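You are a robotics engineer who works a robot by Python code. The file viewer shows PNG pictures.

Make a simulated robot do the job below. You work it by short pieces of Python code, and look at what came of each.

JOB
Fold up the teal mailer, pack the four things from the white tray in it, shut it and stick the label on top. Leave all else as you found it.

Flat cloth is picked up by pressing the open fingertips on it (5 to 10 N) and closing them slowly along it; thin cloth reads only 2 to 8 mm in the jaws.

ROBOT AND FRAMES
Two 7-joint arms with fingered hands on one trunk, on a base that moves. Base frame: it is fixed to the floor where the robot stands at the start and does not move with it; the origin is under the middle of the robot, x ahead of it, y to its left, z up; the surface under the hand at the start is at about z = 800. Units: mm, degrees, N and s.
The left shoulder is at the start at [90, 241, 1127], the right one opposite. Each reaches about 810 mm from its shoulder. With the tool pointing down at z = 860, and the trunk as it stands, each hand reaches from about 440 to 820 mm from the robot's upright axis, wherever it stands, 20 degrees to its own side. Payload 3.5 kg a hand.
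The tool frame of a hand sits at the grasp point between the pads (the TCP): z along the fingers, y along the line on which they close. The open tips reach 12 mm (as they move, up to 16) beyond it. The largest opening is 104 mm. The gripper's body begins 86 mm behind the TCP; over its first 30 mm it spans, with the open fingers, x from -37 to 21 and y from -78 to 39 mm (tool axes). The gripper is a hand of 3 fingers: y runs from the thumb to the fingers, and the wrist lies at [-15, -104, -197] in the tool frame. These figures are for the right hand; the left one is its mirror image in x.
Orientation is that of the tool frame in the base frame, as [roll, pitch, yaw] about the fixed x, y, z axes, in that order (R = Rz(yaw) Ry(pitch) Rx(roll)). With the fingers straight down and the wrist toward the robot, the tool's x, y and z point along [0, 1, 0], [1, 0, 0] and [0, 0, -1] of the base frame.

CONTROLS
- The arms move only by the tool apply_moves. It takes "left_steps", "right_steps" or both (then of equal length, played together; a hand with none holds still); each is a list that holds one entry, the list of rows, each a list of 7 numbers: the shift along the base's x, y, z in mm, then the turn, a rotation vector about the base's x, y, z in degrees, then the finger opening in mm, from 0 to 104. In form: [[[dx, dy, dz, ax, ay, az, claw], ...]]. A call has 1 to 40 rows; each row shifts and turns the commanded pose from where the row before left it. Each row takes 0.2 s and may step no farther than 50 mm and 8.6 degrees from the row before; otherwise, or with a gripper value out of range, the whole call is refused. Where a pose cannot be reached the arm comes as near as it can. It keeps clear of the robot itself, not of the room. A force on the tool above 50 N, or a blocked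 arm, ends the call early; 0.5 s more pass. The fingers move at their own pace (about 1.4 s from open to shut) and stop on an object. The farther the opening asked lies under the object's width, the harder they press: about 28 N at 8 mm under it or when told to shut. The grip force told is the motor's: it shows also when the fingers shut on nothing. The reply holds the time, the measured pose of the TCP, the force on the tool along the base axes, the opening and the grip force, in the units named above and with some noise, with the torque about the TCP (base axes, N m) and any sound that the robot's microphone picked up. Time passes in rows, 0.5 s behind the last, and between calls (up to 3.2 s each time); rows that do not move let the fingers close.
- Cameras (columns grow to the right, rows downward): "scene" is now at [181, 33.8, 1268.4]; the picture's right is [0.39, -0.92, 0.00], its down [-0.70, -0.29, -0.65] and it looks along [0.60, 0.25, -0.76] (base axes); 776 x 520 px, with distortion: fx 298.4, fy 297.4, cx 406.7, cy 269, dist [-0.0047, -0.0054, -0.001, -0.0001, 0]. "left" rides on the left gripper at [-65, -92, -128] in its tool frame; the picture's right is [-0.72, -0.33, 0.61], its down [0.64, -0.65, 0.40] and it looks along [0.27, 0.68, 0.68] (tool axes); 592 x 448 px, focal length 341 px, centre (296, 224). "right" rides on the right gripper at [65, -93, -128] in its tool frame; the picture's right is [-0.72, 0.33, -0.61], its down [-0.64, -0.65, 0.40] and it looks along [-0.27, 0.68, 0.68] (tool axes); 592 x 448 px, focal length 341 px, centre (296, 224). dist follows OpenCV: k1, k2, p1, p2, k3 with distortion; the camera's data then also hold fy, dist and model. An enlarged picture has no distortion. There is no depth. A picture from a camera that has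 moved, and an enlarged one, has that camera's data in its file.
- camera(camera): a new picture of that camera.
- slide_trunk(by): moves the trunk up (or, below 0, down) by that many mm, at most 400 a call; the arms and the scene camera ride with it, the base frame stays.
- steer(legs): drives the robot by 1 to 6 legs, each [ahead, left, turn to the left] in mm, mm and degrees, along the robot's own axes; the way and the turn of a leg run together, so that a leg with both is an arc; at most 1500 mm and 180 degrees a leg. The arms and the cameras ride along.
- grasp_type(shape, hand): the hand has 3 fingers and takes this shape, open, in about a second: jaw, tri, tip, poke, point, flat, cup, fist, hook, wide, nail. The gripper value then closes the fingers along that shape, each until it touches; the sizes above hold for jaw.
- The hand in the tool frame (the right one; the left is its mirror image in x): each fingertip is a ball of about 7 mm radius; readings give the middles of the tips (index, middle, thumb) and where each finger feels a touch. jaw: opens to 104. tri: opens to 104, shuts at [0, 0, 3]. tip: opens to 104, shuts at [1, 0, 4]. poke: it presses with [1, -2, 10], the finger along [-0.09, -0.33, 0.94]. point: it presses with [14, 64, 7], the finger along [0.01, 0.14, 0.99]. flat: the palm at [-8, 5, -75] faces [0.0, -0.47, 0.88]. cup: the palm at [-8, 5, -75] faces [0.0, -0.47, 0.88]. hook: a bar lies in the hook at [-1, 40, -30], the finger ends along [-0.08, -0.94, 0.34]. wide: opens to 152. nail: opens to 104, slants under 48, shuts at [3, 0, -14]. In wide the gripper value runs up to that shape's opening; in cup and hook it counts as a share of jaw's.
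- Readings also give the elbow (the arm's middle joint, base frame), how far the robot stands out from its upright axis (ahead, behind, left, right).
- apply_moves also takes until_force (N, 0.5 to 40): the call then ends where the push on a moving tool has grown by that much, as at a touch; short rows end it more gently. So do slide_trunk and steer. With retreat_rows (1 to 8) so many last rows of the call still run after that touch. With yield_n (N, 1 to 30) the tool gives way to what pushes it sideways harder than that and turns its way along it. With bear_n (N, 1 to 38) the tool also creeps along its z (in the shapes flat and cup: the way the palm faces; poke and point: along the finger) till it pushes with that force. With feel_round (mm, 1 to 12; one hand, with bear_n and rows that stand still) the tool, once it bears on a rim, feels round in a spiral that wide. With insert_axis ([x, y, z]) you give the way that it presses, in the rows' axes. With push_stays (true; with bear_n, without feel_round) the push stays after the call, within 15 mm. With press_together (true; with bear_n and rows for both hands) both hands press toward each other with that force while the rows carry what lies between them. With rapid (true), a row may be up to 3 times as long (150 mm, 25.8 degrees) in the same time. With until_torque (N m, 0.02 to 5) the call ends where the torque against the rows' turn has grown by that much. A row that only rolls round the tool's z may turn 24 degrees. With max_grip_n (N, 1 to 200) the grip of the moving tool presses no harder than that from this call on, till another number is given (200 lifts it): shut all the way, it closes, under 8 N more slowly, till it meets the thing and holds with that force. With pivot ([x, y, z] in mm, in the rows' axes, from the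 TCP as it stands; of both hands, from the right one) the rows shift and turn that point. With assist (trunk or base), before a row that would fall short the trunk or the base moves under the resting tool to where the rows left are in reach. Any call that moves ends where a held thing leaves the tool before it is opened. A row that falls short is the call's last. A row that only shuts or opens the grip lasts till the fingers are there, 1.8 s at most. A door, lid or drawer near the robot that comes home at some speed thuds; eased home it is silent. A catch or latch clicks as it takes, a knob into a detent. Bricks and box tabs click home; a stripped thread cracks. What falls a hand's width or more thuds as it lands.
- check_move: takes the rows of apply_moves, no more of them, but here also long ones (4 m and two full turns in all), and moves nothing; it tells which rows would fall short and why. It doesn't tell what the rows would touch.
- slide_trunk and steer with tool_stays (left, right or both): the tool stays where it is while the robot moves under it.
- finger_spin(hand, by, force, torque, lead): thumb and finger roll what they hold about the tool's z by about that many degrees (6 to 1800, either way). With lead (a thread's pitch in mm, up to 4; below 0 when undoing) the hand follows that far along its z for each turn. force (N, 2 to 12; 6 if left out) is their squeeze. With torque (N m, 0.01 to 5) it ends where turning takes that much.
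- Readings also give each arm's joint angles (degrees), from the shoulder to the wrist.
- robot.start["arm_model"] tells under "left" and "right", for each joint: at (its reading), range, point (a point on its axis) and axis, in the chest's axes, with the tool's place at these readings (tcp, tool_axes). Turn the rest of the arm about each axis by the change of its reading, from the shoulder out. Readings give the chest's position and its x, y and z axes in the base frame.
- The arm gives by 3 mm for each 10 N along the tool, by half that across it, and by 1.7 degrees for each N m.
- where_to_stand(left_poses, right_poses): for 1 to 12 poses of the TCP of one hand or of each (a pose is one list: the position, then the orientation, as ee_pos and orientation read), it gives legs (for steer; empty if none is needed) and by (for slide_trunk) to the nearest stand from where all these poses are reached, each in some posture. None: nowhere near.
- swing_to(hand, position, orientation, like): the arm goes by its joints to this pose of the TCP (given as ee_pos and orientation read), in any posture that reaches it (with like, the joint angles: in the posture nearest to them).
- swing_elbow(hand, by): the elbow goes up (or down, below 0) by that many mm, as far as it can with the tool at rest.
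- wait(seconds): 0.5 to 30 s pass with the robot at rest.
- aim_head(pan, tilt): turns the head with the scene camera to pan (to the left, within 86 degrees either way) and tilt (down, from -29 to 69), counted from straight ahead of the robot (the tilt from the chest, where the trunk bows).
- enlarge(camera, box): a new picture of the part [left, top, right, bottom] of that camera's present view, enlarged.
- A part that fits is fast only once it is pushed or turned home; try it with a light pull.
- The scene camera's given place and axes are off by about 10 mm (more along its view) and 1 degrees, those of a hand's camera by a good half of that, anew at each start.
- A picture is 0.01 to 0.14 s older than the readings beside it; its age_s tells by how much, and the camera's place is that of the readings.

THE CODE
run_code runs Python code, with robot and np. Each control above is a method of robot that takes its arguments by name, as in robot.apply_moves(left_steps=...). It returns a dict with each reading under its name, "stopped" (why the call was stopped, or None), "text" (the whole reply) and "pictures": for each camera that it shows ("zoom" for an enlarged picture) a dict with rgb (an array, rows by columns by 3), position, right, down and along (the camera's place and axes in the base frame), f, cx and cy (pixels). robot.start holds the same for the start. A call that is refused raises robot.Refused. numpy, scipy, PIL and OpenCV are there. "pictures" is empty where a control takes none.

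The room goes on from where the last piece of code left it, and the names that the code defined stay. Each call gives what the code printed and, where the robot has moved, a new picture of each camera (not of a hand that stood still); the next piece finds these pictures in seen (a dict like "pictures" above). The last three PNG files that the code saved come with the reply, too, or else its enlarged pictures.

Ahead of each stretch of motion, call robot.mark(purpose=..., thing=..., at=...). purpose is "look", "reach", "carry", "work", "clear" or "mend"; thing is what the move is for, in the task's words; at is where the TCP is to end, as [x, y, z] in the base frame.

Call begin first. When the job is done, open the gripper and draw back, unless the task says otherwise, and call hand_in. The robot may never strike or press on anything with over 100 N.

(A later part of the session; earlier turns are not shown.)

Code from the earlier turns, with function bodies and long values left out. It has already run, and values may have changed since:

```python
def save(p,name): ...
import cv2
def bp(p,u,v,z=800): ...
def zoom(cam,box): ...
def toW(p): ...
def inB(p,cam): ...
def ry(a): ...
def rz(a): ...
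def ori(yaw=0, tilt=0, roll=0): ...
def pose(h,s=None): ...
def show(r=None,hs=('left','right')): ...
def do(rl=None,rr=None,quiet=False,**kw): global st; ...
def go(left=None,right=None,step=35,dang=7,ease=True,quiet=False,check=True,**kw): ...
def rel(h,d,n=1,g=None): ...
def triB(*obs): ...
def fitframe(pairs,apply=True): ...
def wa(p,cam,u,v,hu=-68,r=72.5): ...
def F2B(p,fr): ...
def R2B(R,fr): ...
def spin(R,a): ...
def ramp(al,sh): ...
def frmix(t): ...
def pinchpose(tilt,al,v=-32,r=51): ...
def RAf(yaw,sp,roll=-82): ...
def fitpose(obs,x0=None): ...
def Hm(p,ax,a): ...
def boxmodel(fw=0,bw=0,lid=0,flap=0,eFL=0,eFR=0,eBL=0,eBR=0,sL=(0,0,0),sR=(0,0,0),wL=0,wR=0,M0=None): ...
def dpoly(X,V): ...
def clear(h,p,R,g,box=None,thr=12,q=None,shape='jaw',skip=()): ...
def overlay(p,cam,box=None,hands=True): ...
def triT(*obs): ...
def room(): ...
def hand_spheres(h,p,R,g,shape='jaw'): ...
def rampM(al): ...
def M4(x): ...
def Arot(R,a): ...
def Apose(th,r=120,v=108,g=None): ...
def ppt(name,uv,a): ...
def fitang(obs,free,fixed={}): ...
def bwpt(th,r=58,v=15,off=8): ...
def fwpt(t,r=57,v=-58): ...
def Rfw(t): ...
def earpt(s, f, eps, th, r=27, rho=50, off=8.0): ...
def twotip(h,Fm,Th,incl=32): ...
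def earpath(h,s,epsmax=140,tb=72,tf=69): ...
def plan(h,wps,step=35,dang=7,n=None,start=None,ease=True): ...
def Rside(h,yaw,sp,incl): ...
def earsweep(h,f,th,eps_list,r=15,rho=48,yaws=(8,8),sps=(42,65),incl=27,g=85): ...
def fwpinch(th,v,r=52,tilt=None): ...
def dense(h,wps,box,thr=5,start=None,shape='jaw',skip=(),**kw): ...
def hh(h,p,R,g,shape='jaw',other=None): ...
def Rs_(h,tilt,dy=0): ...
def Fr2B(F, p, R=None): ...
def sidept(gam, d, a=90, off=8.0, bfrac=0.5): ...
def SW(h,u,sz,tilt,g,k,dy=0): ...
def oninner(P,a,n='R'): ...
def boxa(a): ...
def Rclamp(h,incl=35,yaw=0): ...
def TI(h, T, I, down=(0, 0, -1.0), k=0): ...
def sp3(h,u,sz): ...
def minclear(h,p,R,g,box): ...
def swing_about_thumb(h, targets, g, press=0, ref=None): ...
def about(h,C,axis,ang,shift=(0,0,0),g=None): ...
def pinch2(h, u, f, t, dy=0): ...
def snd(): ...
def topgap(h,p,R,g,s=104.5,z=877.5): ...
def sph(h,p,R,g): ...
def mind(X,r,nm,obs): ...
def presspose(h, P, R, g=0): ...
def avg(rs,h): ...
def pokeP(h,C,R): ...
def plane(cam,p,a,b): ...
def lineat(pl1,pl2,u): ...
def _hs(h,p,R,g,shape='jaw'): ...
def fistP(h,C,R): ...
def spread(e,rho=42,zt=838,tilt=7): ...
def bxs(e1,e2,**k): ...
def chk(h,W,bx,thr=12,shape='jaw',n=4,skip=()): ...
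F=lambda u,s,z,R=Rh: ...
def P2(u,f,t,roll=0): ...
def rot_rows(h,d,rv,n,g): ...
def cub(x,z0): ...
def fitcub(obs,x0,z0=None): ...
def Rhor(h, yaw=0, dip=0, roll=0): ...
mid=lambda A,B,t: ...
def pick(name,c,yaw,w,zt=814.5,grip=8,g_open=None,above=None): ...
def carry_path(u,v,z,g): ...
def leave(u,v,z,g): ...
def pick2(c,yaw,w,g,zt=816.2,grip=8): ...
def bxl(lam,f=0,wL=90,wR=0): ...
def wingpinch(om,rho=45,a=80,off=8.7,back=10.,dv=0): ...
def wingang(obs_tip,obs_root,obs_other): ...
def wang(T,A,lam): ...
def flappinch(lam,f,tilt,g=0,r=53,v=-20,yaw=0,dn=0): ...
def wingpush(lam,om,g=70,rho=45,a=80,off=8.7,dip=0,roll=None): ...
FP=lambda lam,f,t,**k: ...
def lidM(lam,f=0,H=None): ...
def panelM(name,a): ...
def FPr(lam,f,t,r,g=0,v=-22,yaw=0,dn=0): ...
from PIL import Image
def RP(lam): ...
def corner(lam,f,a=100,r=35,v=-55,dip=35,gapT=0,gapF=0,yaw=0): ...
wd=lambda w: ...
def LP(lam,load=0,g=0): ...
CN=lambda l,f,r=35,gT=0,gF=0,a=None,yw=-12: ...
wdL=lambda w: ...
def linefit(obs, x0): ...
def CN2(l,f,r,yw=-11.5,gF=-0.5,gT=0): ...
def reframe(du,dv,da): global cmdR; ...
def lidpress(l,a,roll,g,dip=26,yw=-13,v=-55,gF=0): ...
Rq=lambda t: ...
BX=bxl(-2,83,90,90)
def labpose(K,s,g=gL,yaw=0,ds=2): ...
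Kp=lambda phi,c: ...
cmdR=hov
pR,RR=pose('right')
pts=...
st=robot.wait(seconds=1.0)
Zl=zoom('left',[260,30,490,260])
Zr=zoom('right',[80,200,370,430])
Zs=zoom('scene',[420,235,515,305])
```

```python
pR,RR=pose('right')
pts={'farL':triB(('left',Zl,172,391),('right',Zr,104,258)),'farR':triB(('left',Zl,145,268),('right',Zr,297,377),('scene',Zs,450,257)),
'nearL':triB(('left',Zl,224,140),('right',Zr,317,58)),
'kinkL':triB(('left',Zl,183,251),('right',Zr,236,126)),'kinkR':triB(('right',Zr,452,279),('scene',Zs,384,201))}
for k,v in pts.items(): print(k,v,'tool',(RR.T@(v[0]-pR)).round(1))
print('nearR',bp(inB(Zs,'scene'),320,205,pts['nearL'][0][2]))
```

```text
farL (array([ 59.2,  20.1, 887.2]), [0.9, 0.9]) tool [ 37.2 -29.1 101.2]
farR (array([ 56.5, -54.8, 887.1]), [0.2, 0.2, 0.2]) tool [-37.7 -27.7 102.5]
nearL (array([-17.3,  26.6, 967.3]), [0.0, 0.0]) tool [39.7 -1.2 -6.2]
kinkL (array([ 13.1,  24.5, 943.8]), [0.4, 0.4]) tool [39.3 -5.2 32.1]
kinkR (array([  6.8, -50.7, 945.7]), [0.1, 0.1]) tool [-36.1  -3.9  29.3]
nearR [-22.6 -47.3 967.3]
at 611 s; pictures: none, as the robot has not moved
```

```python
Kt=np.array([1.6,-4.6,30.7]); Rb=rz(4.0)@RR; off=cmdR[0]-pR; print(off)
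Ff=np.array([60.5,-12,877.8])
def lp(phi,c,s,dz=0):
    R=ry(s-37)@Rb; return (Kp(phi,c)+[0,0,dz]-R@Kt,R,0)
WR=[lp(50,75,37,1),lp(35,75,42),lp(20,74.6,48),lp(8,75,53),lp(-1.7,76,56)]
for w in WR: print(w[0].round(1),w[1][:,2].round(2))
print(clear('right',*WR[-1],BX,thr=14))
rr=plan('right',WR,step=7,dang=2.5,start=(pR,RR)); t=robot.check_move(right_steps=[rr])['text']; print(len(rr),t[:80]); assert 'would fall short' not in t
robot.mark(purpose='mend',thing='the label',at=toW(WR[-1][0]).round().tolist())
do(None,rr,until_force=5); snd(); cmdR=WR[-1]
Zl=zoom('left',[260,60,480,280]); save(Zl,'zl.png'); Zs=zoom('scene',[405,235,505,305]); save(Zs,'zs.png')
```

```text
[-0.5  1.6  0.5]
[-11.4 -14.  956.2] [ 0.8  0.  -0.5]
[-22.8 -14.  942.8] [ 0.8  0.  -0.6]
[-29.1 -14.  927.5] [ 0.7  0.  -0.7]
[-31.1 -14.  914. ] [ 0.7  0.  -0.7]
[-31.4 -14.  902.2] [ 0.6  0.  -0.8]
{}
13 every row is in reach
right fingertips at the last pose, as now bent (base frame
right tcp [-30.6 -13.9 902.1] z [0.63, 0.01, -0.78] y [0.78, -0.01, 0.63] F [-0.3 -0.6  0. ] w 1.3 g 5.8 tips [[-26.5, -8.7, 901.9], [-25.6, -25.0, 902.4], [-36.2, -13.9, 895.1]]
  > right_touch: [[5.2, -2.1, 2.0], [-10.9, -2.5, 1.5], [0.2, -3.8, 3.2]]
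  > right joints allow a turn about the tool's z of: [10.0, -60.0]
SOUND: []
at 615 s; pictures: scene, right, zl.png, zs.png
```

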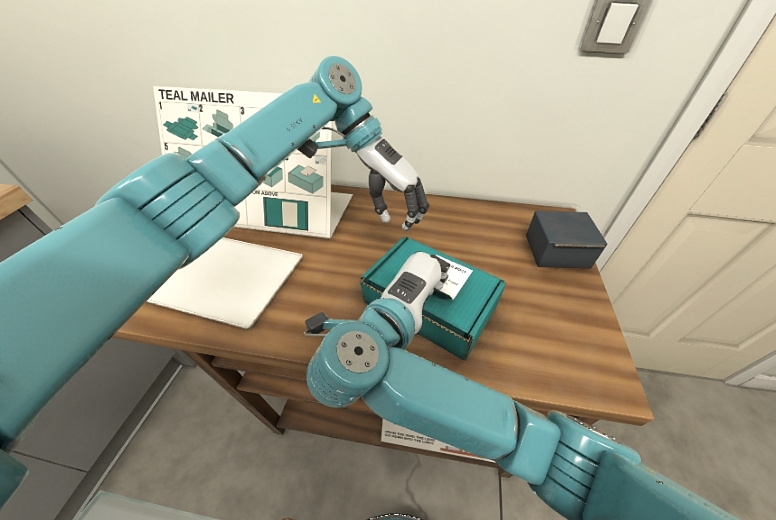

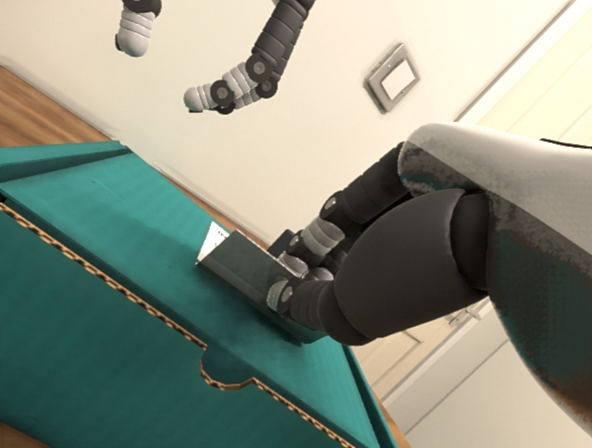

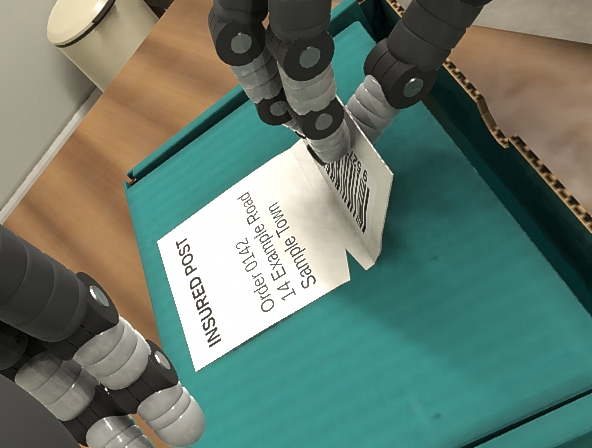

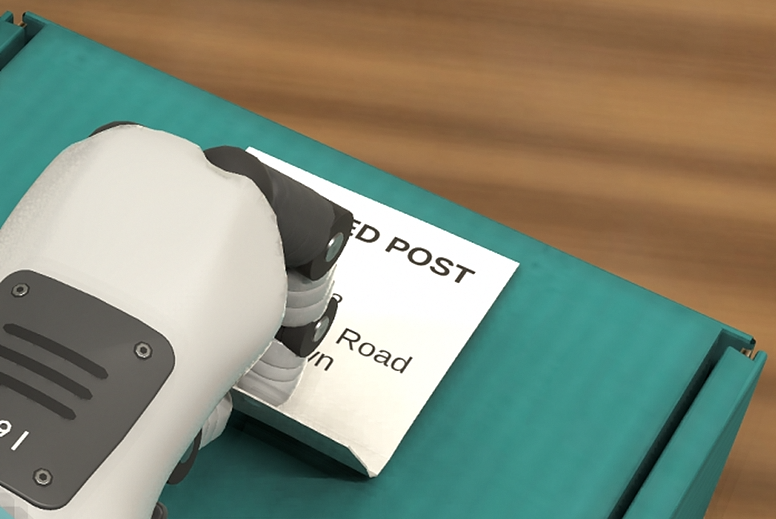

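```python
q=inB(Zs,'scene'); print('far L',bp(q,247,148,878).round(1),'far R',bp(q,519,263,878).round(1),'fold R',bp(q,374,477,875.5).round(1),'back edge',bp(q,255,121,878).round(1),bp(q,530,238,878).round(1))
print(triB(('left',Zl,157,241),('scene',Zs,519,263)), triB(('left',Zl,197,371),('scene',Zs,247,148)))
q=inB(Zl,'left'); print('notch',bp(q,350,280,875).round(1),bp(q,367,270,875).round(1))
Zr=zoom('right',[150,190,370,380]); save(Zr,'zr.png'); Zl2=zoom('left',[350,110,440,200]); save(Zl2,'zl.png')
```

```text
far L [ 57.   26.5 878. ] far R [ 59.4 -48.9 878. ] fold R [-17.4 -49.2 875.5] back edge [ 66.9  29.8 878. ] [ 68.7 -47.5 878. ]
(array([ 59.4, -49. , 878.5]), [0.4, 0.4]) (array([ 58. ,  26.6, 877.9]), [0.7, 0.7])
notch [ -6.3  25.7 875. ] [-12.8  25.9 875. ]
at 615 s; pictures: zr.png, zl.png
```

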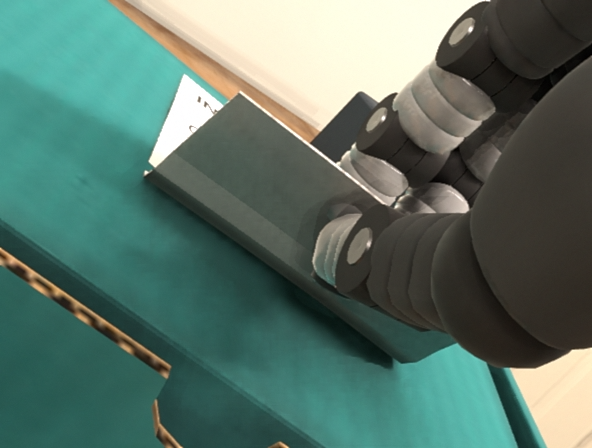

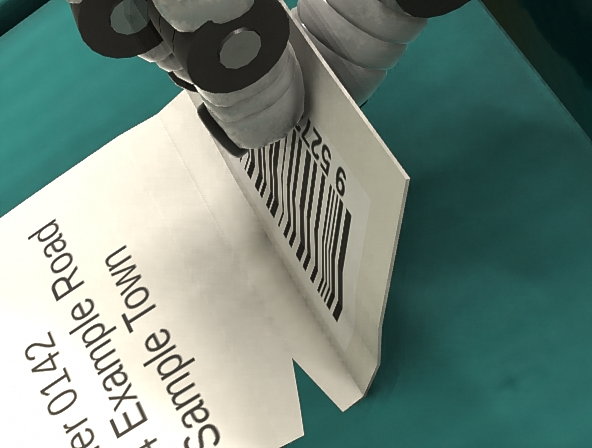

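```python
RLp=ori(-82,0.5); P1=np.array([19,-12,890.5])
nud=(cmdR[0]+[1.5,0,0.3],cmdR[1],0)
WL=[(np.array([34,42,925.]),RLp,28),(P1+[4,2,12],RLp,28),(P1,RLp,28)]
print([hh('left',*w,other=nud) for w in WL], hh('left',P1-[0,0,4],RLp,28,other=(nud[0],nud[1],14)), dense('left',WL,BX,thr=6))
rl=plan('left',WL,step=22); rr=plan('right',[nud],n=3,start=cmdR[:2]); rr+=[[0,0,0,0,0,0,0.]]*(len(rl)-3)
t=robot.check_move(left_steps=[rl],right_steps=[rr])['text']; print(t[:60]); assert 'would fall short' not in t
assert hh('left',P1,RLp,28,other=nud)[0]>=8
robot.mark(purpose='mend',thing='the label',at=toW(P1).round().tolist())
do(rl,rr,quiet=True); cmdR=nud
robot.mark(purpose='work',thing='the label',at=toW(P1+[0,0,-5]).round().tolist())
do(rel('left',[0,0,0],n=7),None,bear_n=12,push_stays=True); snd(); show(st,('right',))
Zs=zoom('scene',[405,225,505,305]); save(Zs,'zs.png')
```

```text
[(39, 'idx2', 'mid2'), (18, 'idx2', 'mid2'), (14, 'idx3', 'mid2')] (13, 'idx3', 'mid2') {}
every row is in reach
left fingertips at the last pose, as n
left tcp [ 19.5 -13.  886.9] z [0.01, -0.0, -1.0] y [0.14, -0.99, 0.01] F [-0.5  2.6 11.4] w 28.8 g 0.0 tips [[17.6, -34.1, 882.8], [34.1, -31.1, 882.6], [16.8, 8.5, 883.4]]
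  > left_mean force: [0.67, 1.43, 10.37]
  > left_still pressing with: 12
  > left_touch: [[-10.6, 21.8, 12.0], [12.8, 17.4, 11.1], [-2.7, -24.4, 12.5]]
  > right_mean force: [0.24, -0.68, -0.1]
  > right_touch: [[5.4, -3.3, 2.3], [-12.2, -1.4, 3.0], [-0.2, -3.0, 2.5]]
  > left joints allow a turn about the tool's z of: [40.0, -40.0]
SOUND: []
right tcp [-28.7 -13.3 903. ] z [0.63, 0.01, -0.77] y [0.77, -0.01, 0.63] F [-0.2 -0.7  0.7] w 1.3 g 6.5 tips [[-24.5, -8.1, 902.8], [-23.0, -24.6, 902.3], [-34.2, -13.3, 896.0]]
  > left_mean force: [0.67, 1.43, 10.37]
  > left_still pressing with: 12
  > left_touch: [[-10.6, 21.8, 12.0], [12.8, 17.4, 11.1], [-2.7, -24.4, 12.5]]
  > right_mean force: [0.24, -0.68, -0.1]
  > right_touch: [[5.4, -3.3, 2.3], [-12.2, -1.4, 3.0], [-0.2, -3.0, 2.5]]
  > left joints allow a turn about the tool's z of: [40.0, -40.0]
at 619 s; pictures: scene, left, zs.png
```

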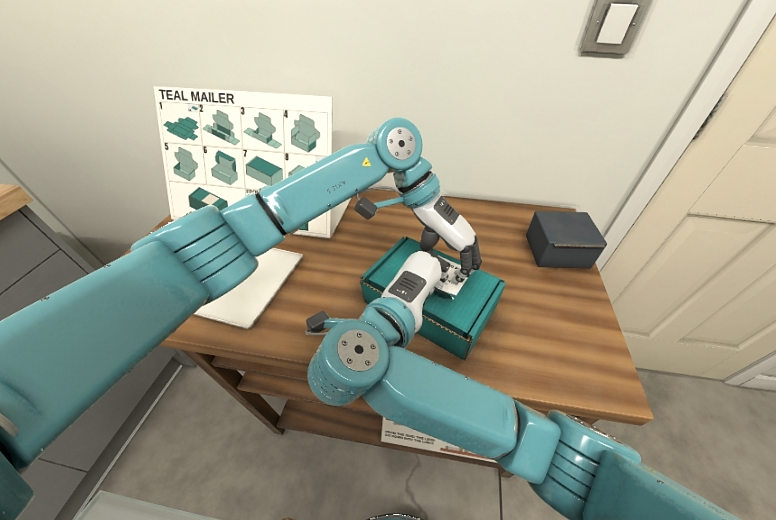

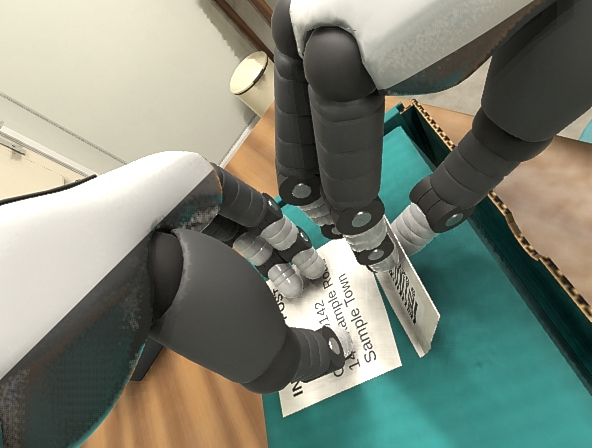

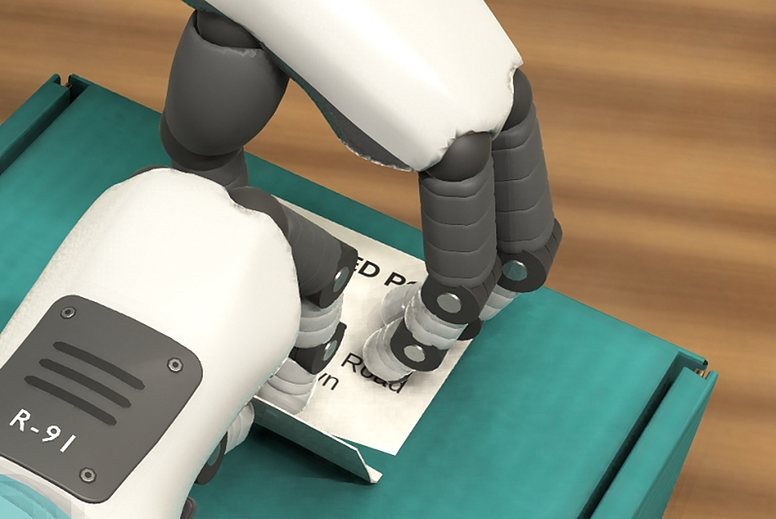

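```python
p0,_=pose('right')
robot.mark(purpose='clear',thing='the label',at=toW(p0+[0,0,3]).round().tolist())
rr=rel('right',[0,0,1.5],1,5)+rel('right',[0,0,1],1,10)+rel('right',[0,0,1],1,15)+rel('right',[0,0,0],2,15)
do(None,rr); snd(); show(st,('left',)); print(st['right_fingertips'])
Zl=zoom('left',[320,160,520,400]); save(Zl,'zl.png')
```

```text
right tcp [-29.7 -15.2 907.1] z [0.63, 0.01, -0.77] y [0.77, -0.01, 0.63] F [ 1.  -1.  -0.7] w 21.1 g 0.1 tips [[-15.6, -9.0, 913.0], [-15.0, -25.8, 913.6], [-43.6, -15.6, 890.9]]
  > left_mean force: [-0.48, 2.44, 10.82]
  > left_still pressing with: 12
  > left_touch: [-, [13.4, 18.4, 10.7], [-3.0, -24.7, 11.8]]
  > right_mean force: [0.98, -1.01, -2.16]
  > right_touch: [-, -, [0.2, -14.1, 1.3]]
  > right joints allow a turn about the tool's z of: [10.0, -60.0]
SOUND: []
left tcp [ 19.1 -12.9 886.7] z [0.0, -0.0, -1.0] y [0.14, -0.99, 0.01] F [-1.8  1.8 11.2] w 27.8 g 0.2 tips [[15.9, -33.9, 882.7], [33.1, -31.7, 883.0], [16.4, 8.6, 883.2]]
  > left_mean force: [-0.48, 2.44, 10.82]
  > left_still pressing with: 12
  > left_touch: [-, [13.4, 18.4, 10.7], [-3.0, -24.7, 11.8]]
  > right_mean force: [0.98, -1.01, -2.16]
  > right_touch: [-, -, [0.2, -14.1, 1.3]]
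  > right joints allow a turn about the tool's z of: [10.0, -60.0]
[[6.2, 14.6, 4.4], [-10.6, 15.6, 4.2], [-0.6, -21.0, 3.7]]
at 620 s; pictures: scene, right, zl.png
```

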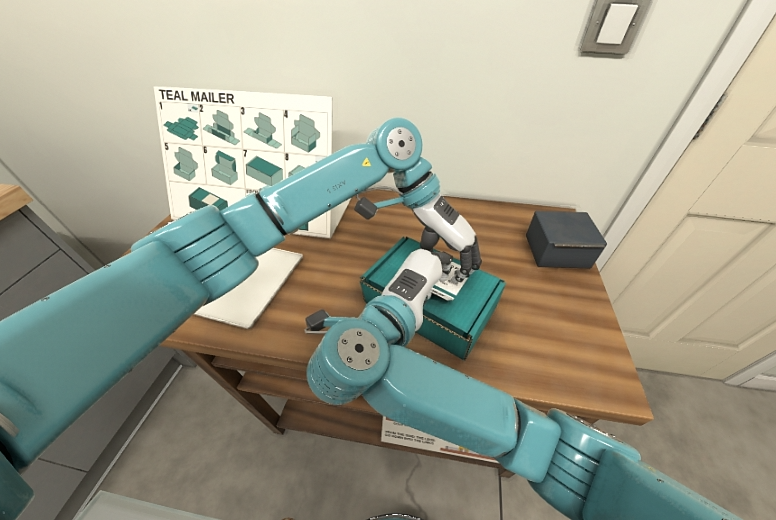

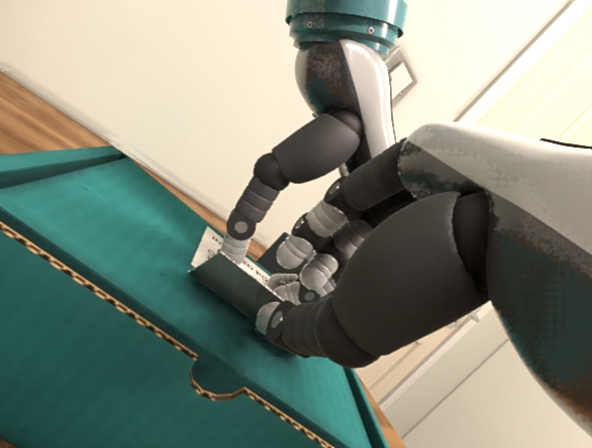

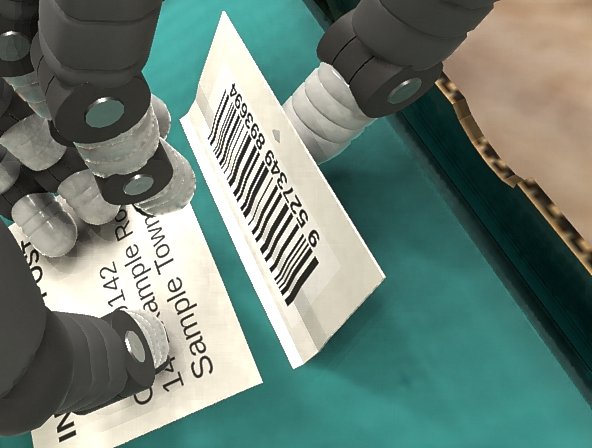

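```python
p0,_=pose('right')
robot.mark(purpose='clear',thing='the label',at=toW(p0+[-12,0,0]).round().tolist())
rr=rel('right',[-12,0,0],12,15)
do(None,rr,until_force=7); snd(); show(st,('left',)); print(st['right_fingertips'])
Zl=zoom('left',[320,160,520,400]); save(Zl,'zl.png')
```

```text
right tcp [-42.2 -12.2 904.8] z [0.63, 0.01, -0.77] y [0.77, -0.01, 0.63] F [ 0.6 -0.1 -0.5] w 16.3 g 0.1 tips [[-28.1, -6.2, 911.1], [-27.5, -22.9, 911.3], [-52.9, -10.8, 892.5]]
  > left_still pressing with: 12
  > left_touch: [-, [12.7, 18.6, 12.0], [-3.7, -25.0, 12.3]]
  > right joints allow a turn about the tool's z of: [10.0, -60.0]
SOUND: []
left tcp [ 19.4 -13.2 886.7] z [0.01, -0.01, -1.0] y [0.14, -0.99, 0.01] F [-1.1  0.9 12.2] w 29.0 g 0.1 tips [[16.0, -34.3, 883.2], [33.2, -32.1, 883.2], [16.7, 8.3, 883.0]]
  > left_still pressing with: 12
  > left_touch: [-, [12.7, 18.6, 12.0], [-3.7, -25.0, 12.3]]
  > right joints allow a turn about the tool's z of: [10.0, -60.0]
[[6.1, 14.9, 4.1], [-10.6, 15.6, 4.2], [1.3, -16.0, 2.8]]
at 624 s; pictures: scene, right, zl.png
```

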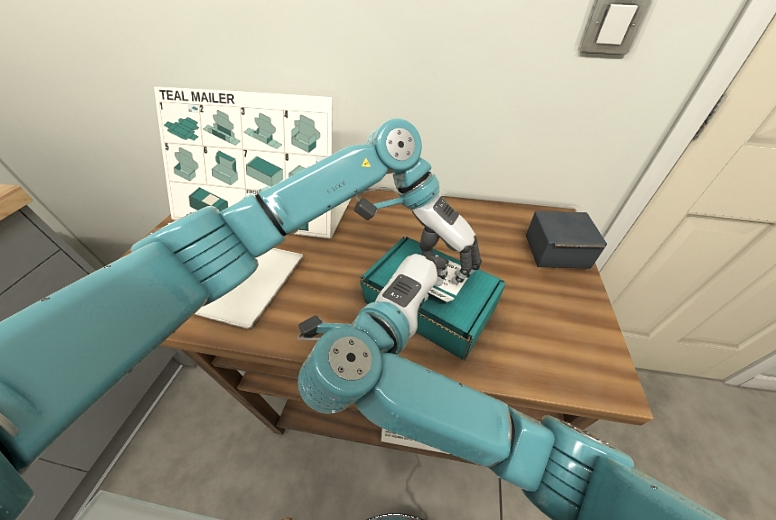

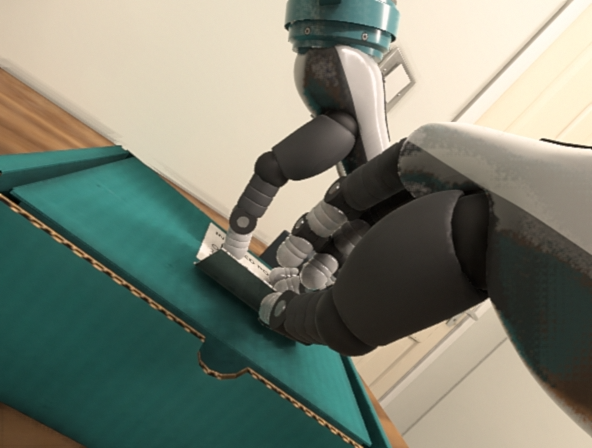

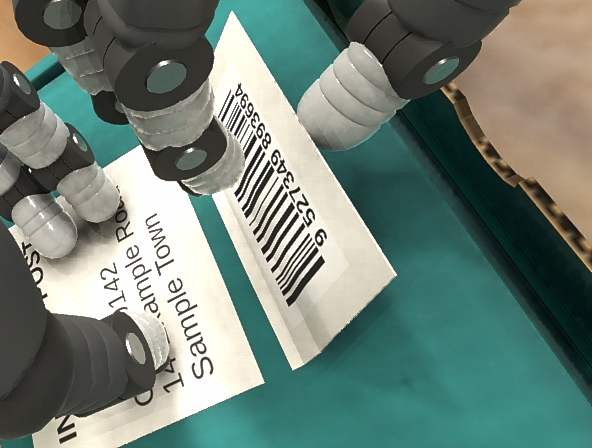

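```python
p0,R0c=pose('right')
rr=rel('right',[-13,0,0],6,15)+rel('right',[-3,-3,12],3,15)
t=robot.check_move(right_steps=[rr])['text']; print(t[:80]); assert 'would fall short' not in t
robot.mark(purpose='clear',thing='the label',at=toW(p0+[-16,-3,12]).round().tolist())
do(None,rr,until_force=4); snd(); show(st,('left',))
Zl=zoom('left',[320,160,520,400]); save(Zl,'zl.png')
```

```text
every row is in reach
right fingertips at the last pose, as now bent (base frame
right tcp [-57.1 -16.1 919.5] z [0.63, 0.01, -0.77] y [0.77, -0.01, 0.63] F [ 0.2 -1.  -0.3] w 16.3 g 0.0 tips [[-43.0, -10.0, 925.8], [-42.4, -26.7, 926.0], [-67.8, -14.6, 907.2]]
  > left_still pressing with: 12
  > left_touch: [-, [13.5, 18.9, 12.0], [-4.7, -24.9, 11.8]]
  > right joints allow a turn about the tool's z of: [0.0, -60.0]
SOUND: []
left tcp [ 19.5 -13.5 886.8] z [0.01, -0.01, -1.0] y [0.14, -0.99, 0.01] F [-0.5  1.1 12.4] w 27.8 g 0.2 tips [[16.2, -34.5, 883.2], [33.4, -32.4, 883.3], [16.9, 8.0, 883.2]]
  > left_still pressing with: 12
  > left_touch: [-, [13.5, 18.9, 12.0], [-4.7, -24.9, 11.8]]
  > right joints allow a turn about the tool's z of: [0.0, -60.0]
at 626 s; pictures: scene, right, zl.png
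```

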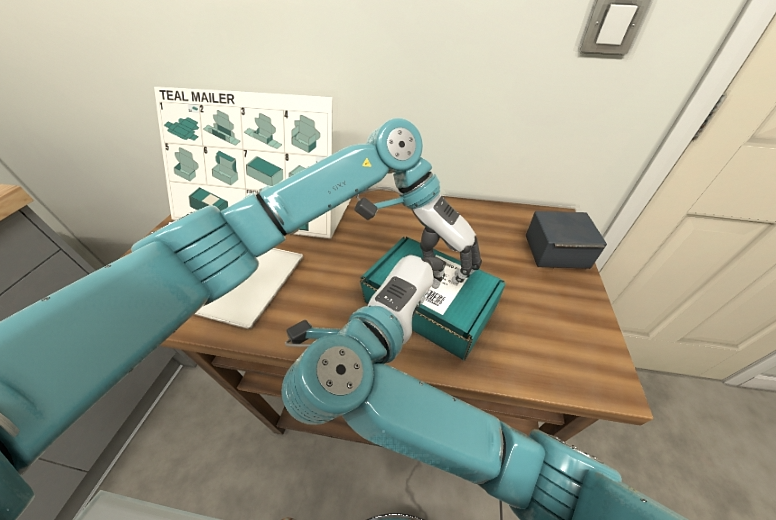

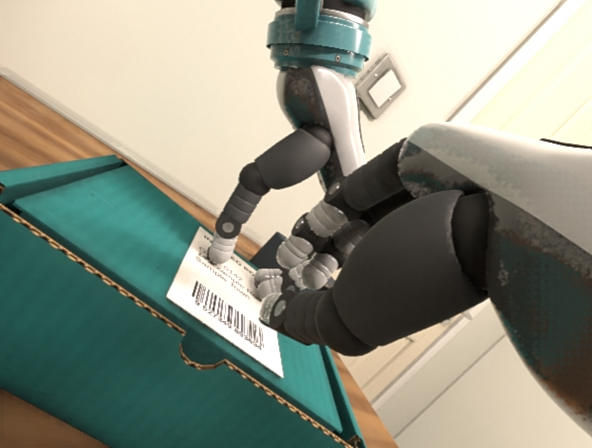

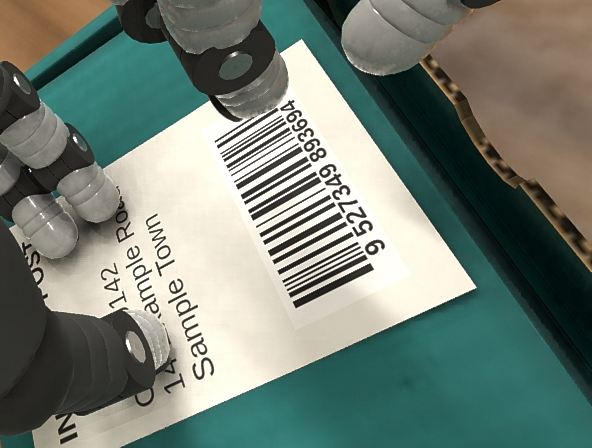

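```python
p0,R0c=pose('right')
WR=[(np.array([-42,-55,945.]),ori(4,46),30),(np.array([20,-125,958.]),ori(16,53),50),(np.array([110,-190,962.]),ori(26,54),60)]
print([wd(w)[0] for w in WR], dense('right',WR,BX,thr=12), [hh('right',*w) for w in WR])
rr=plan('right',WR,step=30); t=robot.check_move(right_steps=[rr])['text']; print(len(rr),t[:160]); assert 'would fall short' not in t
robot.mark(purpose='clear',thing='the label',at=toW(WR[-1][0]).round().tolist())
do(None,rr,max_grip_n=200); snd()
lidz=lambda u:876.3-(19-u)*0.058
def dab(u,F=9):
    p,_=pose('left'); P=np.array([u,-12,lidz(u)+10.6+3])
    robot.mark(purpose='work',thing='the label',at=toW(P-[0,0,3]).round().tolist())
    go(left=[(p+[0,0,8],RLp,28),(np.r_[(p[0]+u)/2,-12,max(p[2],P[2])+10],RLp,28),(P+[0,0,4],RLp,28),(P,RLp,28)],step=16,quiet=True)
    do(rel('left',[0,0,0],n=6),None,bear_n=F); snd()
dab(-43)
Zs=zoom('scene',[395,225,505,325]); save(Zs,'zs.png')
```

```text
[347, 267, 267] {} [(24, 'idx0', 'idx3'), (52, 'idx0', 'palm0'), (133, 'thumb0', 'mid2')]
11 every row is in reach
right fingertips at the last pose, as now bent (base frame): [[546.0, 28.0, 970.0], [543.0, 12.0, 970.0], [526.0, 27.0, 946.0]]
right tcp [ 108.7 -188.9  960.5] z [0.72, 0.36, -0.59] y [0.53, 0.26, 0.81] F [ 0.8 -0.2  0.5] w 58.2 g 0.2 tips [[129.4, -172.6, 987.6], [135.7, -187.1, 988.2], [91.2, -198.2, 929.1]]
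  > left_still pressing with: 12
  > left_touch: [-, [14.2, 18.9, 12.0], [-4.3, -24.1, 11.9]]
  > right joints allow a turn about the tool's z of: [120.0, -40.0]
SOUND: []
left tcp [-43.5 -12.2 884.5] z [-0.0, -0.01, -1.0] y [0.14, -0.99, 0.01] F [2.3 0.2 8.3] w 29.2 g 0.1 tips [[-47.0, -33.3, 881.0], [-29.2, -31.4, 880.8], [-47.5, 9.5, 880.6]]
  > left_mean force: [2.13, -1.34, 9.06]
  > left_touch: [-, [14.4, 20.0, 10.4], [-5.6, -25.3, 12.4]]
  > right_mean force: [0.18, -0.13, 0.06]
  > left joints allow a turn about the tool's z of: [310.0, -30.0]
SOUND: []
at 632 s; pictures: scene, right, left, zs.png
```

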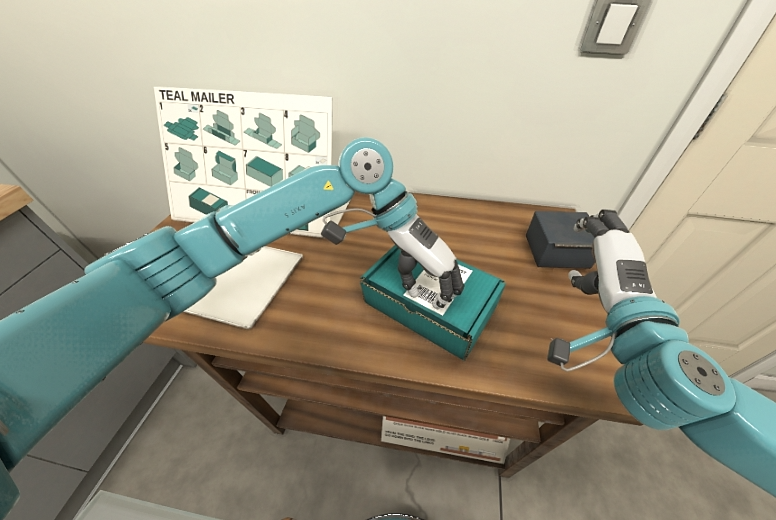

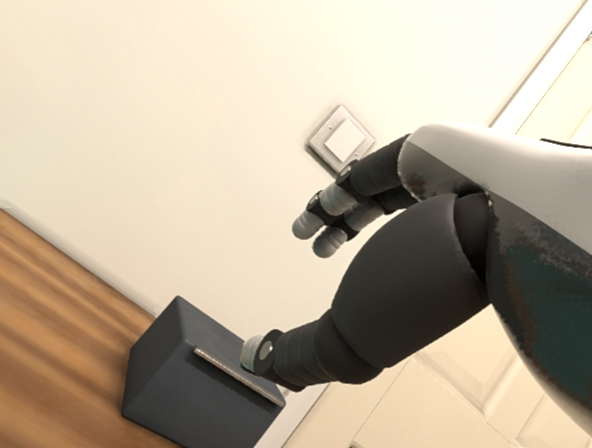

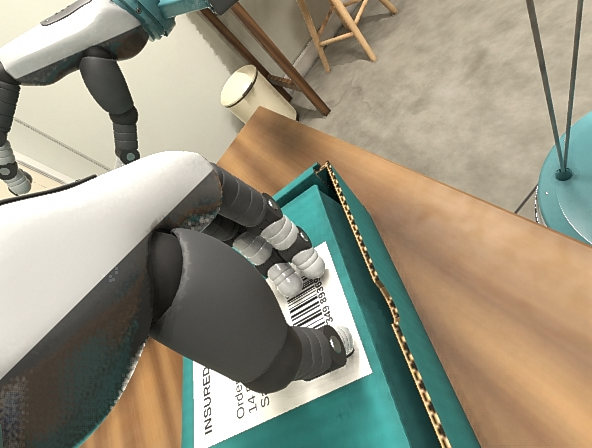

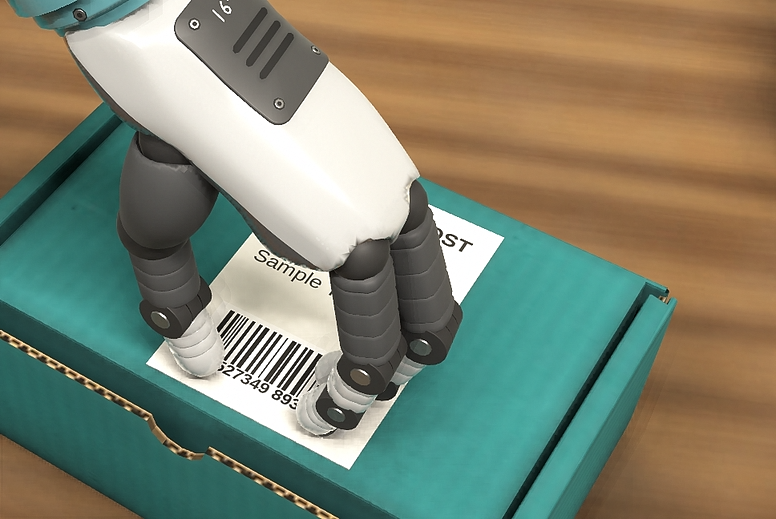

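```python
lidz=lambda u:876.3-(19-u)*0.04
dab(-4,10); dab(42,10)
p,_=pose('left')
WL=[(p+[0,2,25],RLp,30),(np.array([-10,90,955.]),ori(-68,15),50),(np.array([-75,190,965.]),ori(-55,28),60)]
print(dense('left',WL,BX,thr=6))
robot.mark(purpose='clear',thing='the teal mailer',at=toW(WL[-1][0]).round().tolist())
go(left=WL,step=28); snd()
Zc=zoom('scene',[350,225,520,365]); save(Zc,'zc.png'); Zl=zoom('left',[230,60,560,400]); save(Zl,'zl.png')
```

```text
left tcp [ -4.1 -12.  886.2] z [-0.0, -0.0, -1.0] y [0.14, -0.99, 0.0] F [-0.9  0.4 10.7] w 26.1 g 0.1 tips [[-7.6, -32.9, 882.5], [10.3, -30.9, 881.7], [-7.1, 8.9, 883.2]]
  > left_mean force: [-0.27, 0.38, 8.75]
  > left_touch: [-, [15.3, 18.2, 12.2], [-4.4, -24.7, 11.5]]
  > right_mean force: [0.17, -0.06, 0.09]
  > left joints allow a turn about the tool's z of: [60.0, -60.0]
SOUND: []
left tcp [ 41.5 -13.3 887.8] z [0.0, -0.01, -1.0] y [0.14, -0.99, 0.01] F [-2.6  1.  10.9] w 27.7 g 0.1 tips [[38.1, -34.3, 884.2], [55.6, -32.9, 884.0], [37.9, 7.8, 884.4]]
  > left_mean force: [-1.68, 1.36, 9.98]
  > left_touch: [-, [14.4, 18.6, 11.5], [-3.6, -25.6, 13.0]]
  > right_mean force: [-0.25, -0.25, 0.03]
  > left joints allow a turn about the tool's z of: [20.0, -40.0]
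SOUND: []
{}
left tcp [-76.4 191.3 958.4] z [0.27, -0.38, -0.88] y [0.5, -0.73, 0.47] F [0.1 0.1 0.5] w 59.3 g 0.1 tips [[-61.3, 158.6, 972.6], [-46.4, 169.7, 971.9], [-94.7, 217.4, 937.4]]
  > left joints allow a turn about the tool's z of: [300.0, -40.0]
SOUND: []
at 641 s; pictures: scene, left, zc.png, zl.png
```

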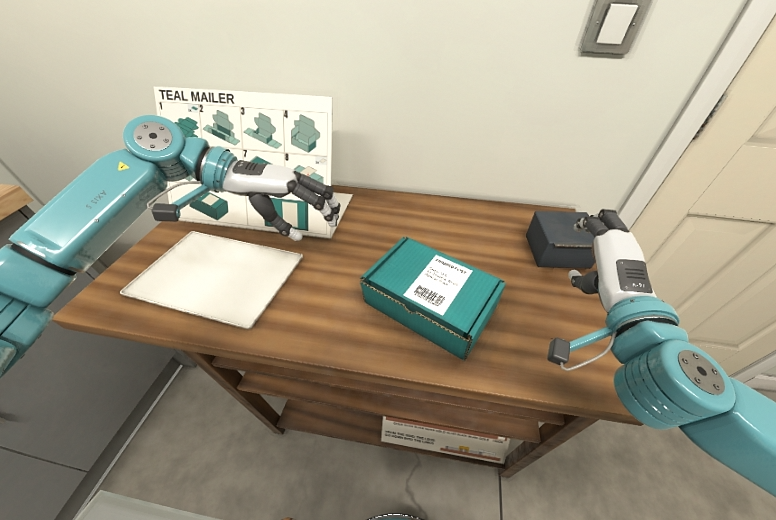

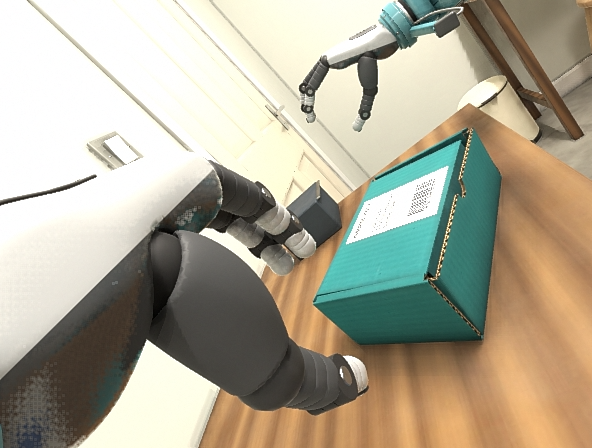

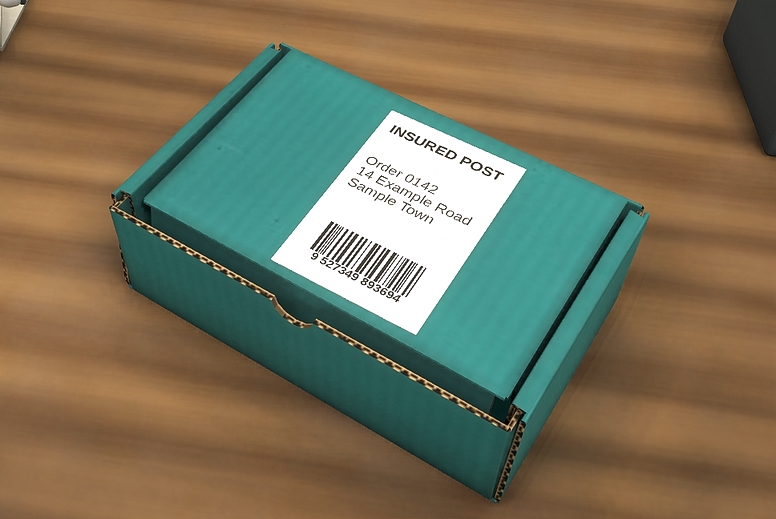

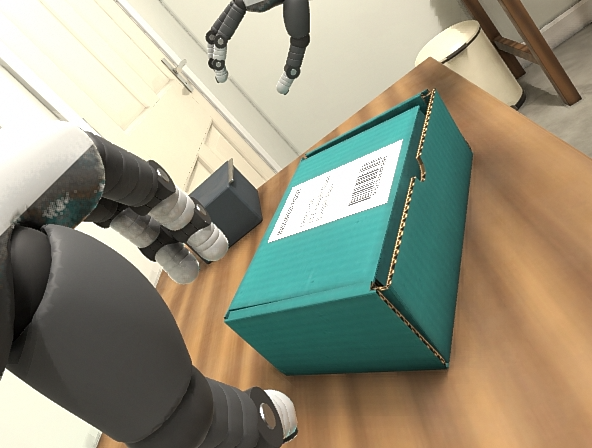

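```python
st=robot.wait(seconds=10); snd(); print(st['left_grip_width'],st['right_grip_width'],st.get('left_touch'),st.get('right_touch'))
Zc2=zoom('scene',[350,225,520,365]); save(Zc2,'zc.png')
a=cv2.GaussianBlur(np.asarray(Zc['rgb']).astype('float32').mean(2),(3,3),0); b=cv2.GaussianBlur(np.asarray(Zc2['rgb']).astype('float32').mean(2),(3,3),0)
print('shift of lid front',cv2.phaseCorrelate(a[180:430,130:540].copy(),b[180:430,130:540].copy()))
q=inB(Zc2,'scene'); print('label',[bp(q,x,y,z).round(1) for x,y,z in ((390,110,878),(527,167,878),(415,335,873.5),(271,260,873.5))],'lid front',[bp(q,x,y,872.5).round(1) for x,y in ((145,203),(509,399))])
Pz=zoom('scene',[100,70,660,380]); O=room(); O.pop('wall'); O.pop('label'); O.pop('table')
Image.fromarray(overlay(Pz,'scene',O,hands=False)).save('room.png')
```

```text
SOUND: []
59.3 58.2 None None
shift of lid front ((-0.04452998340315162, 0.06292306901582378), 1.0017056375432898)
label [array([ 57.6,  27.6, 878. ]), array([ 60.6, -48.4, 878. ]), array([-54.4, -49.4, 873.5]), array([-55.3,  25.6, 873.5])] lid front [array([-59.9,  95.7, 872.5]), array([-59.8, -97.2, 872.5])]
at 651 s; pictures: scene, zc.png, room.png
```

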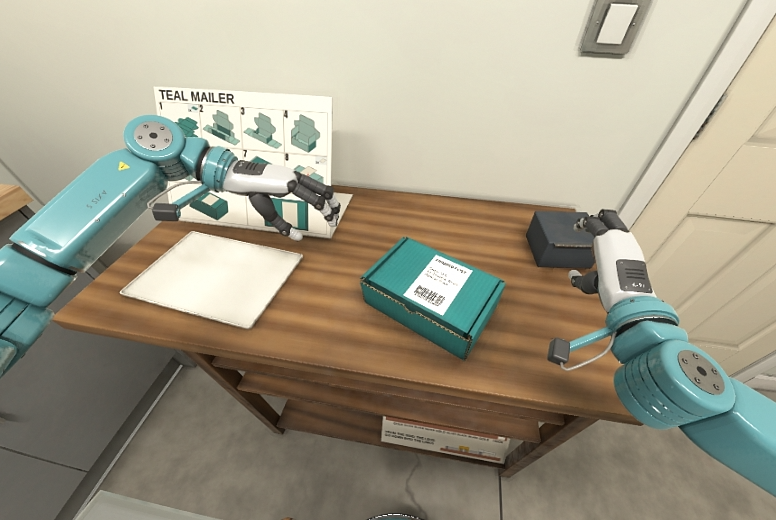

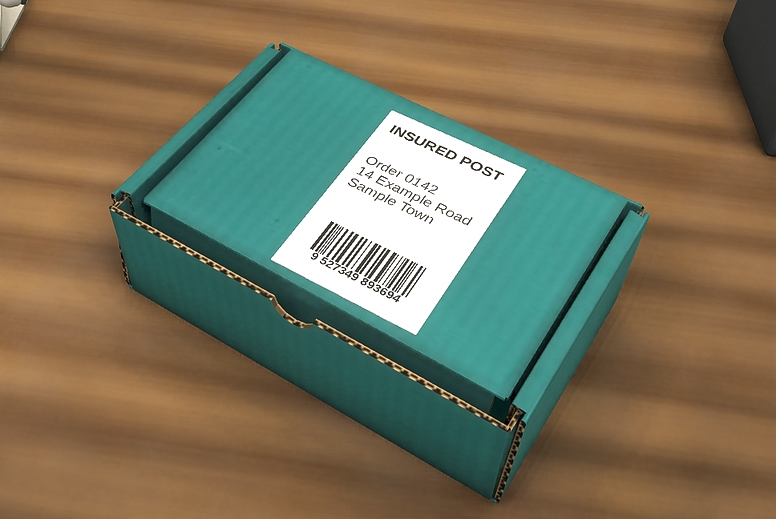

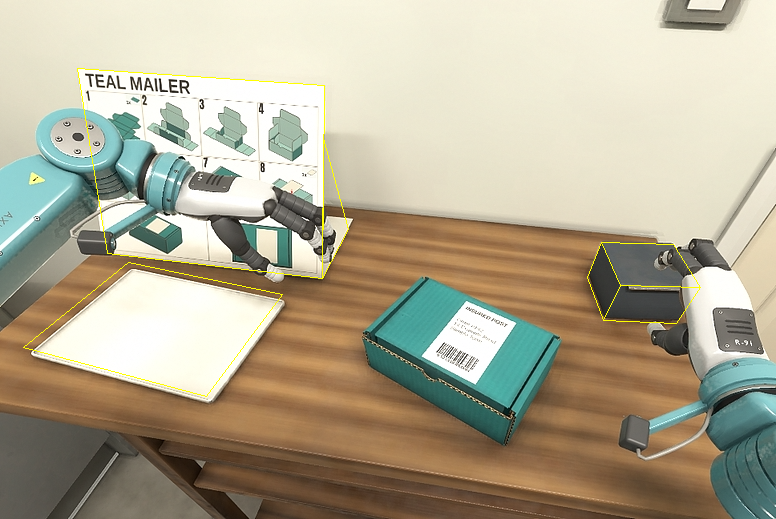

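Request:
hand_in()

```text
Handed in.
```

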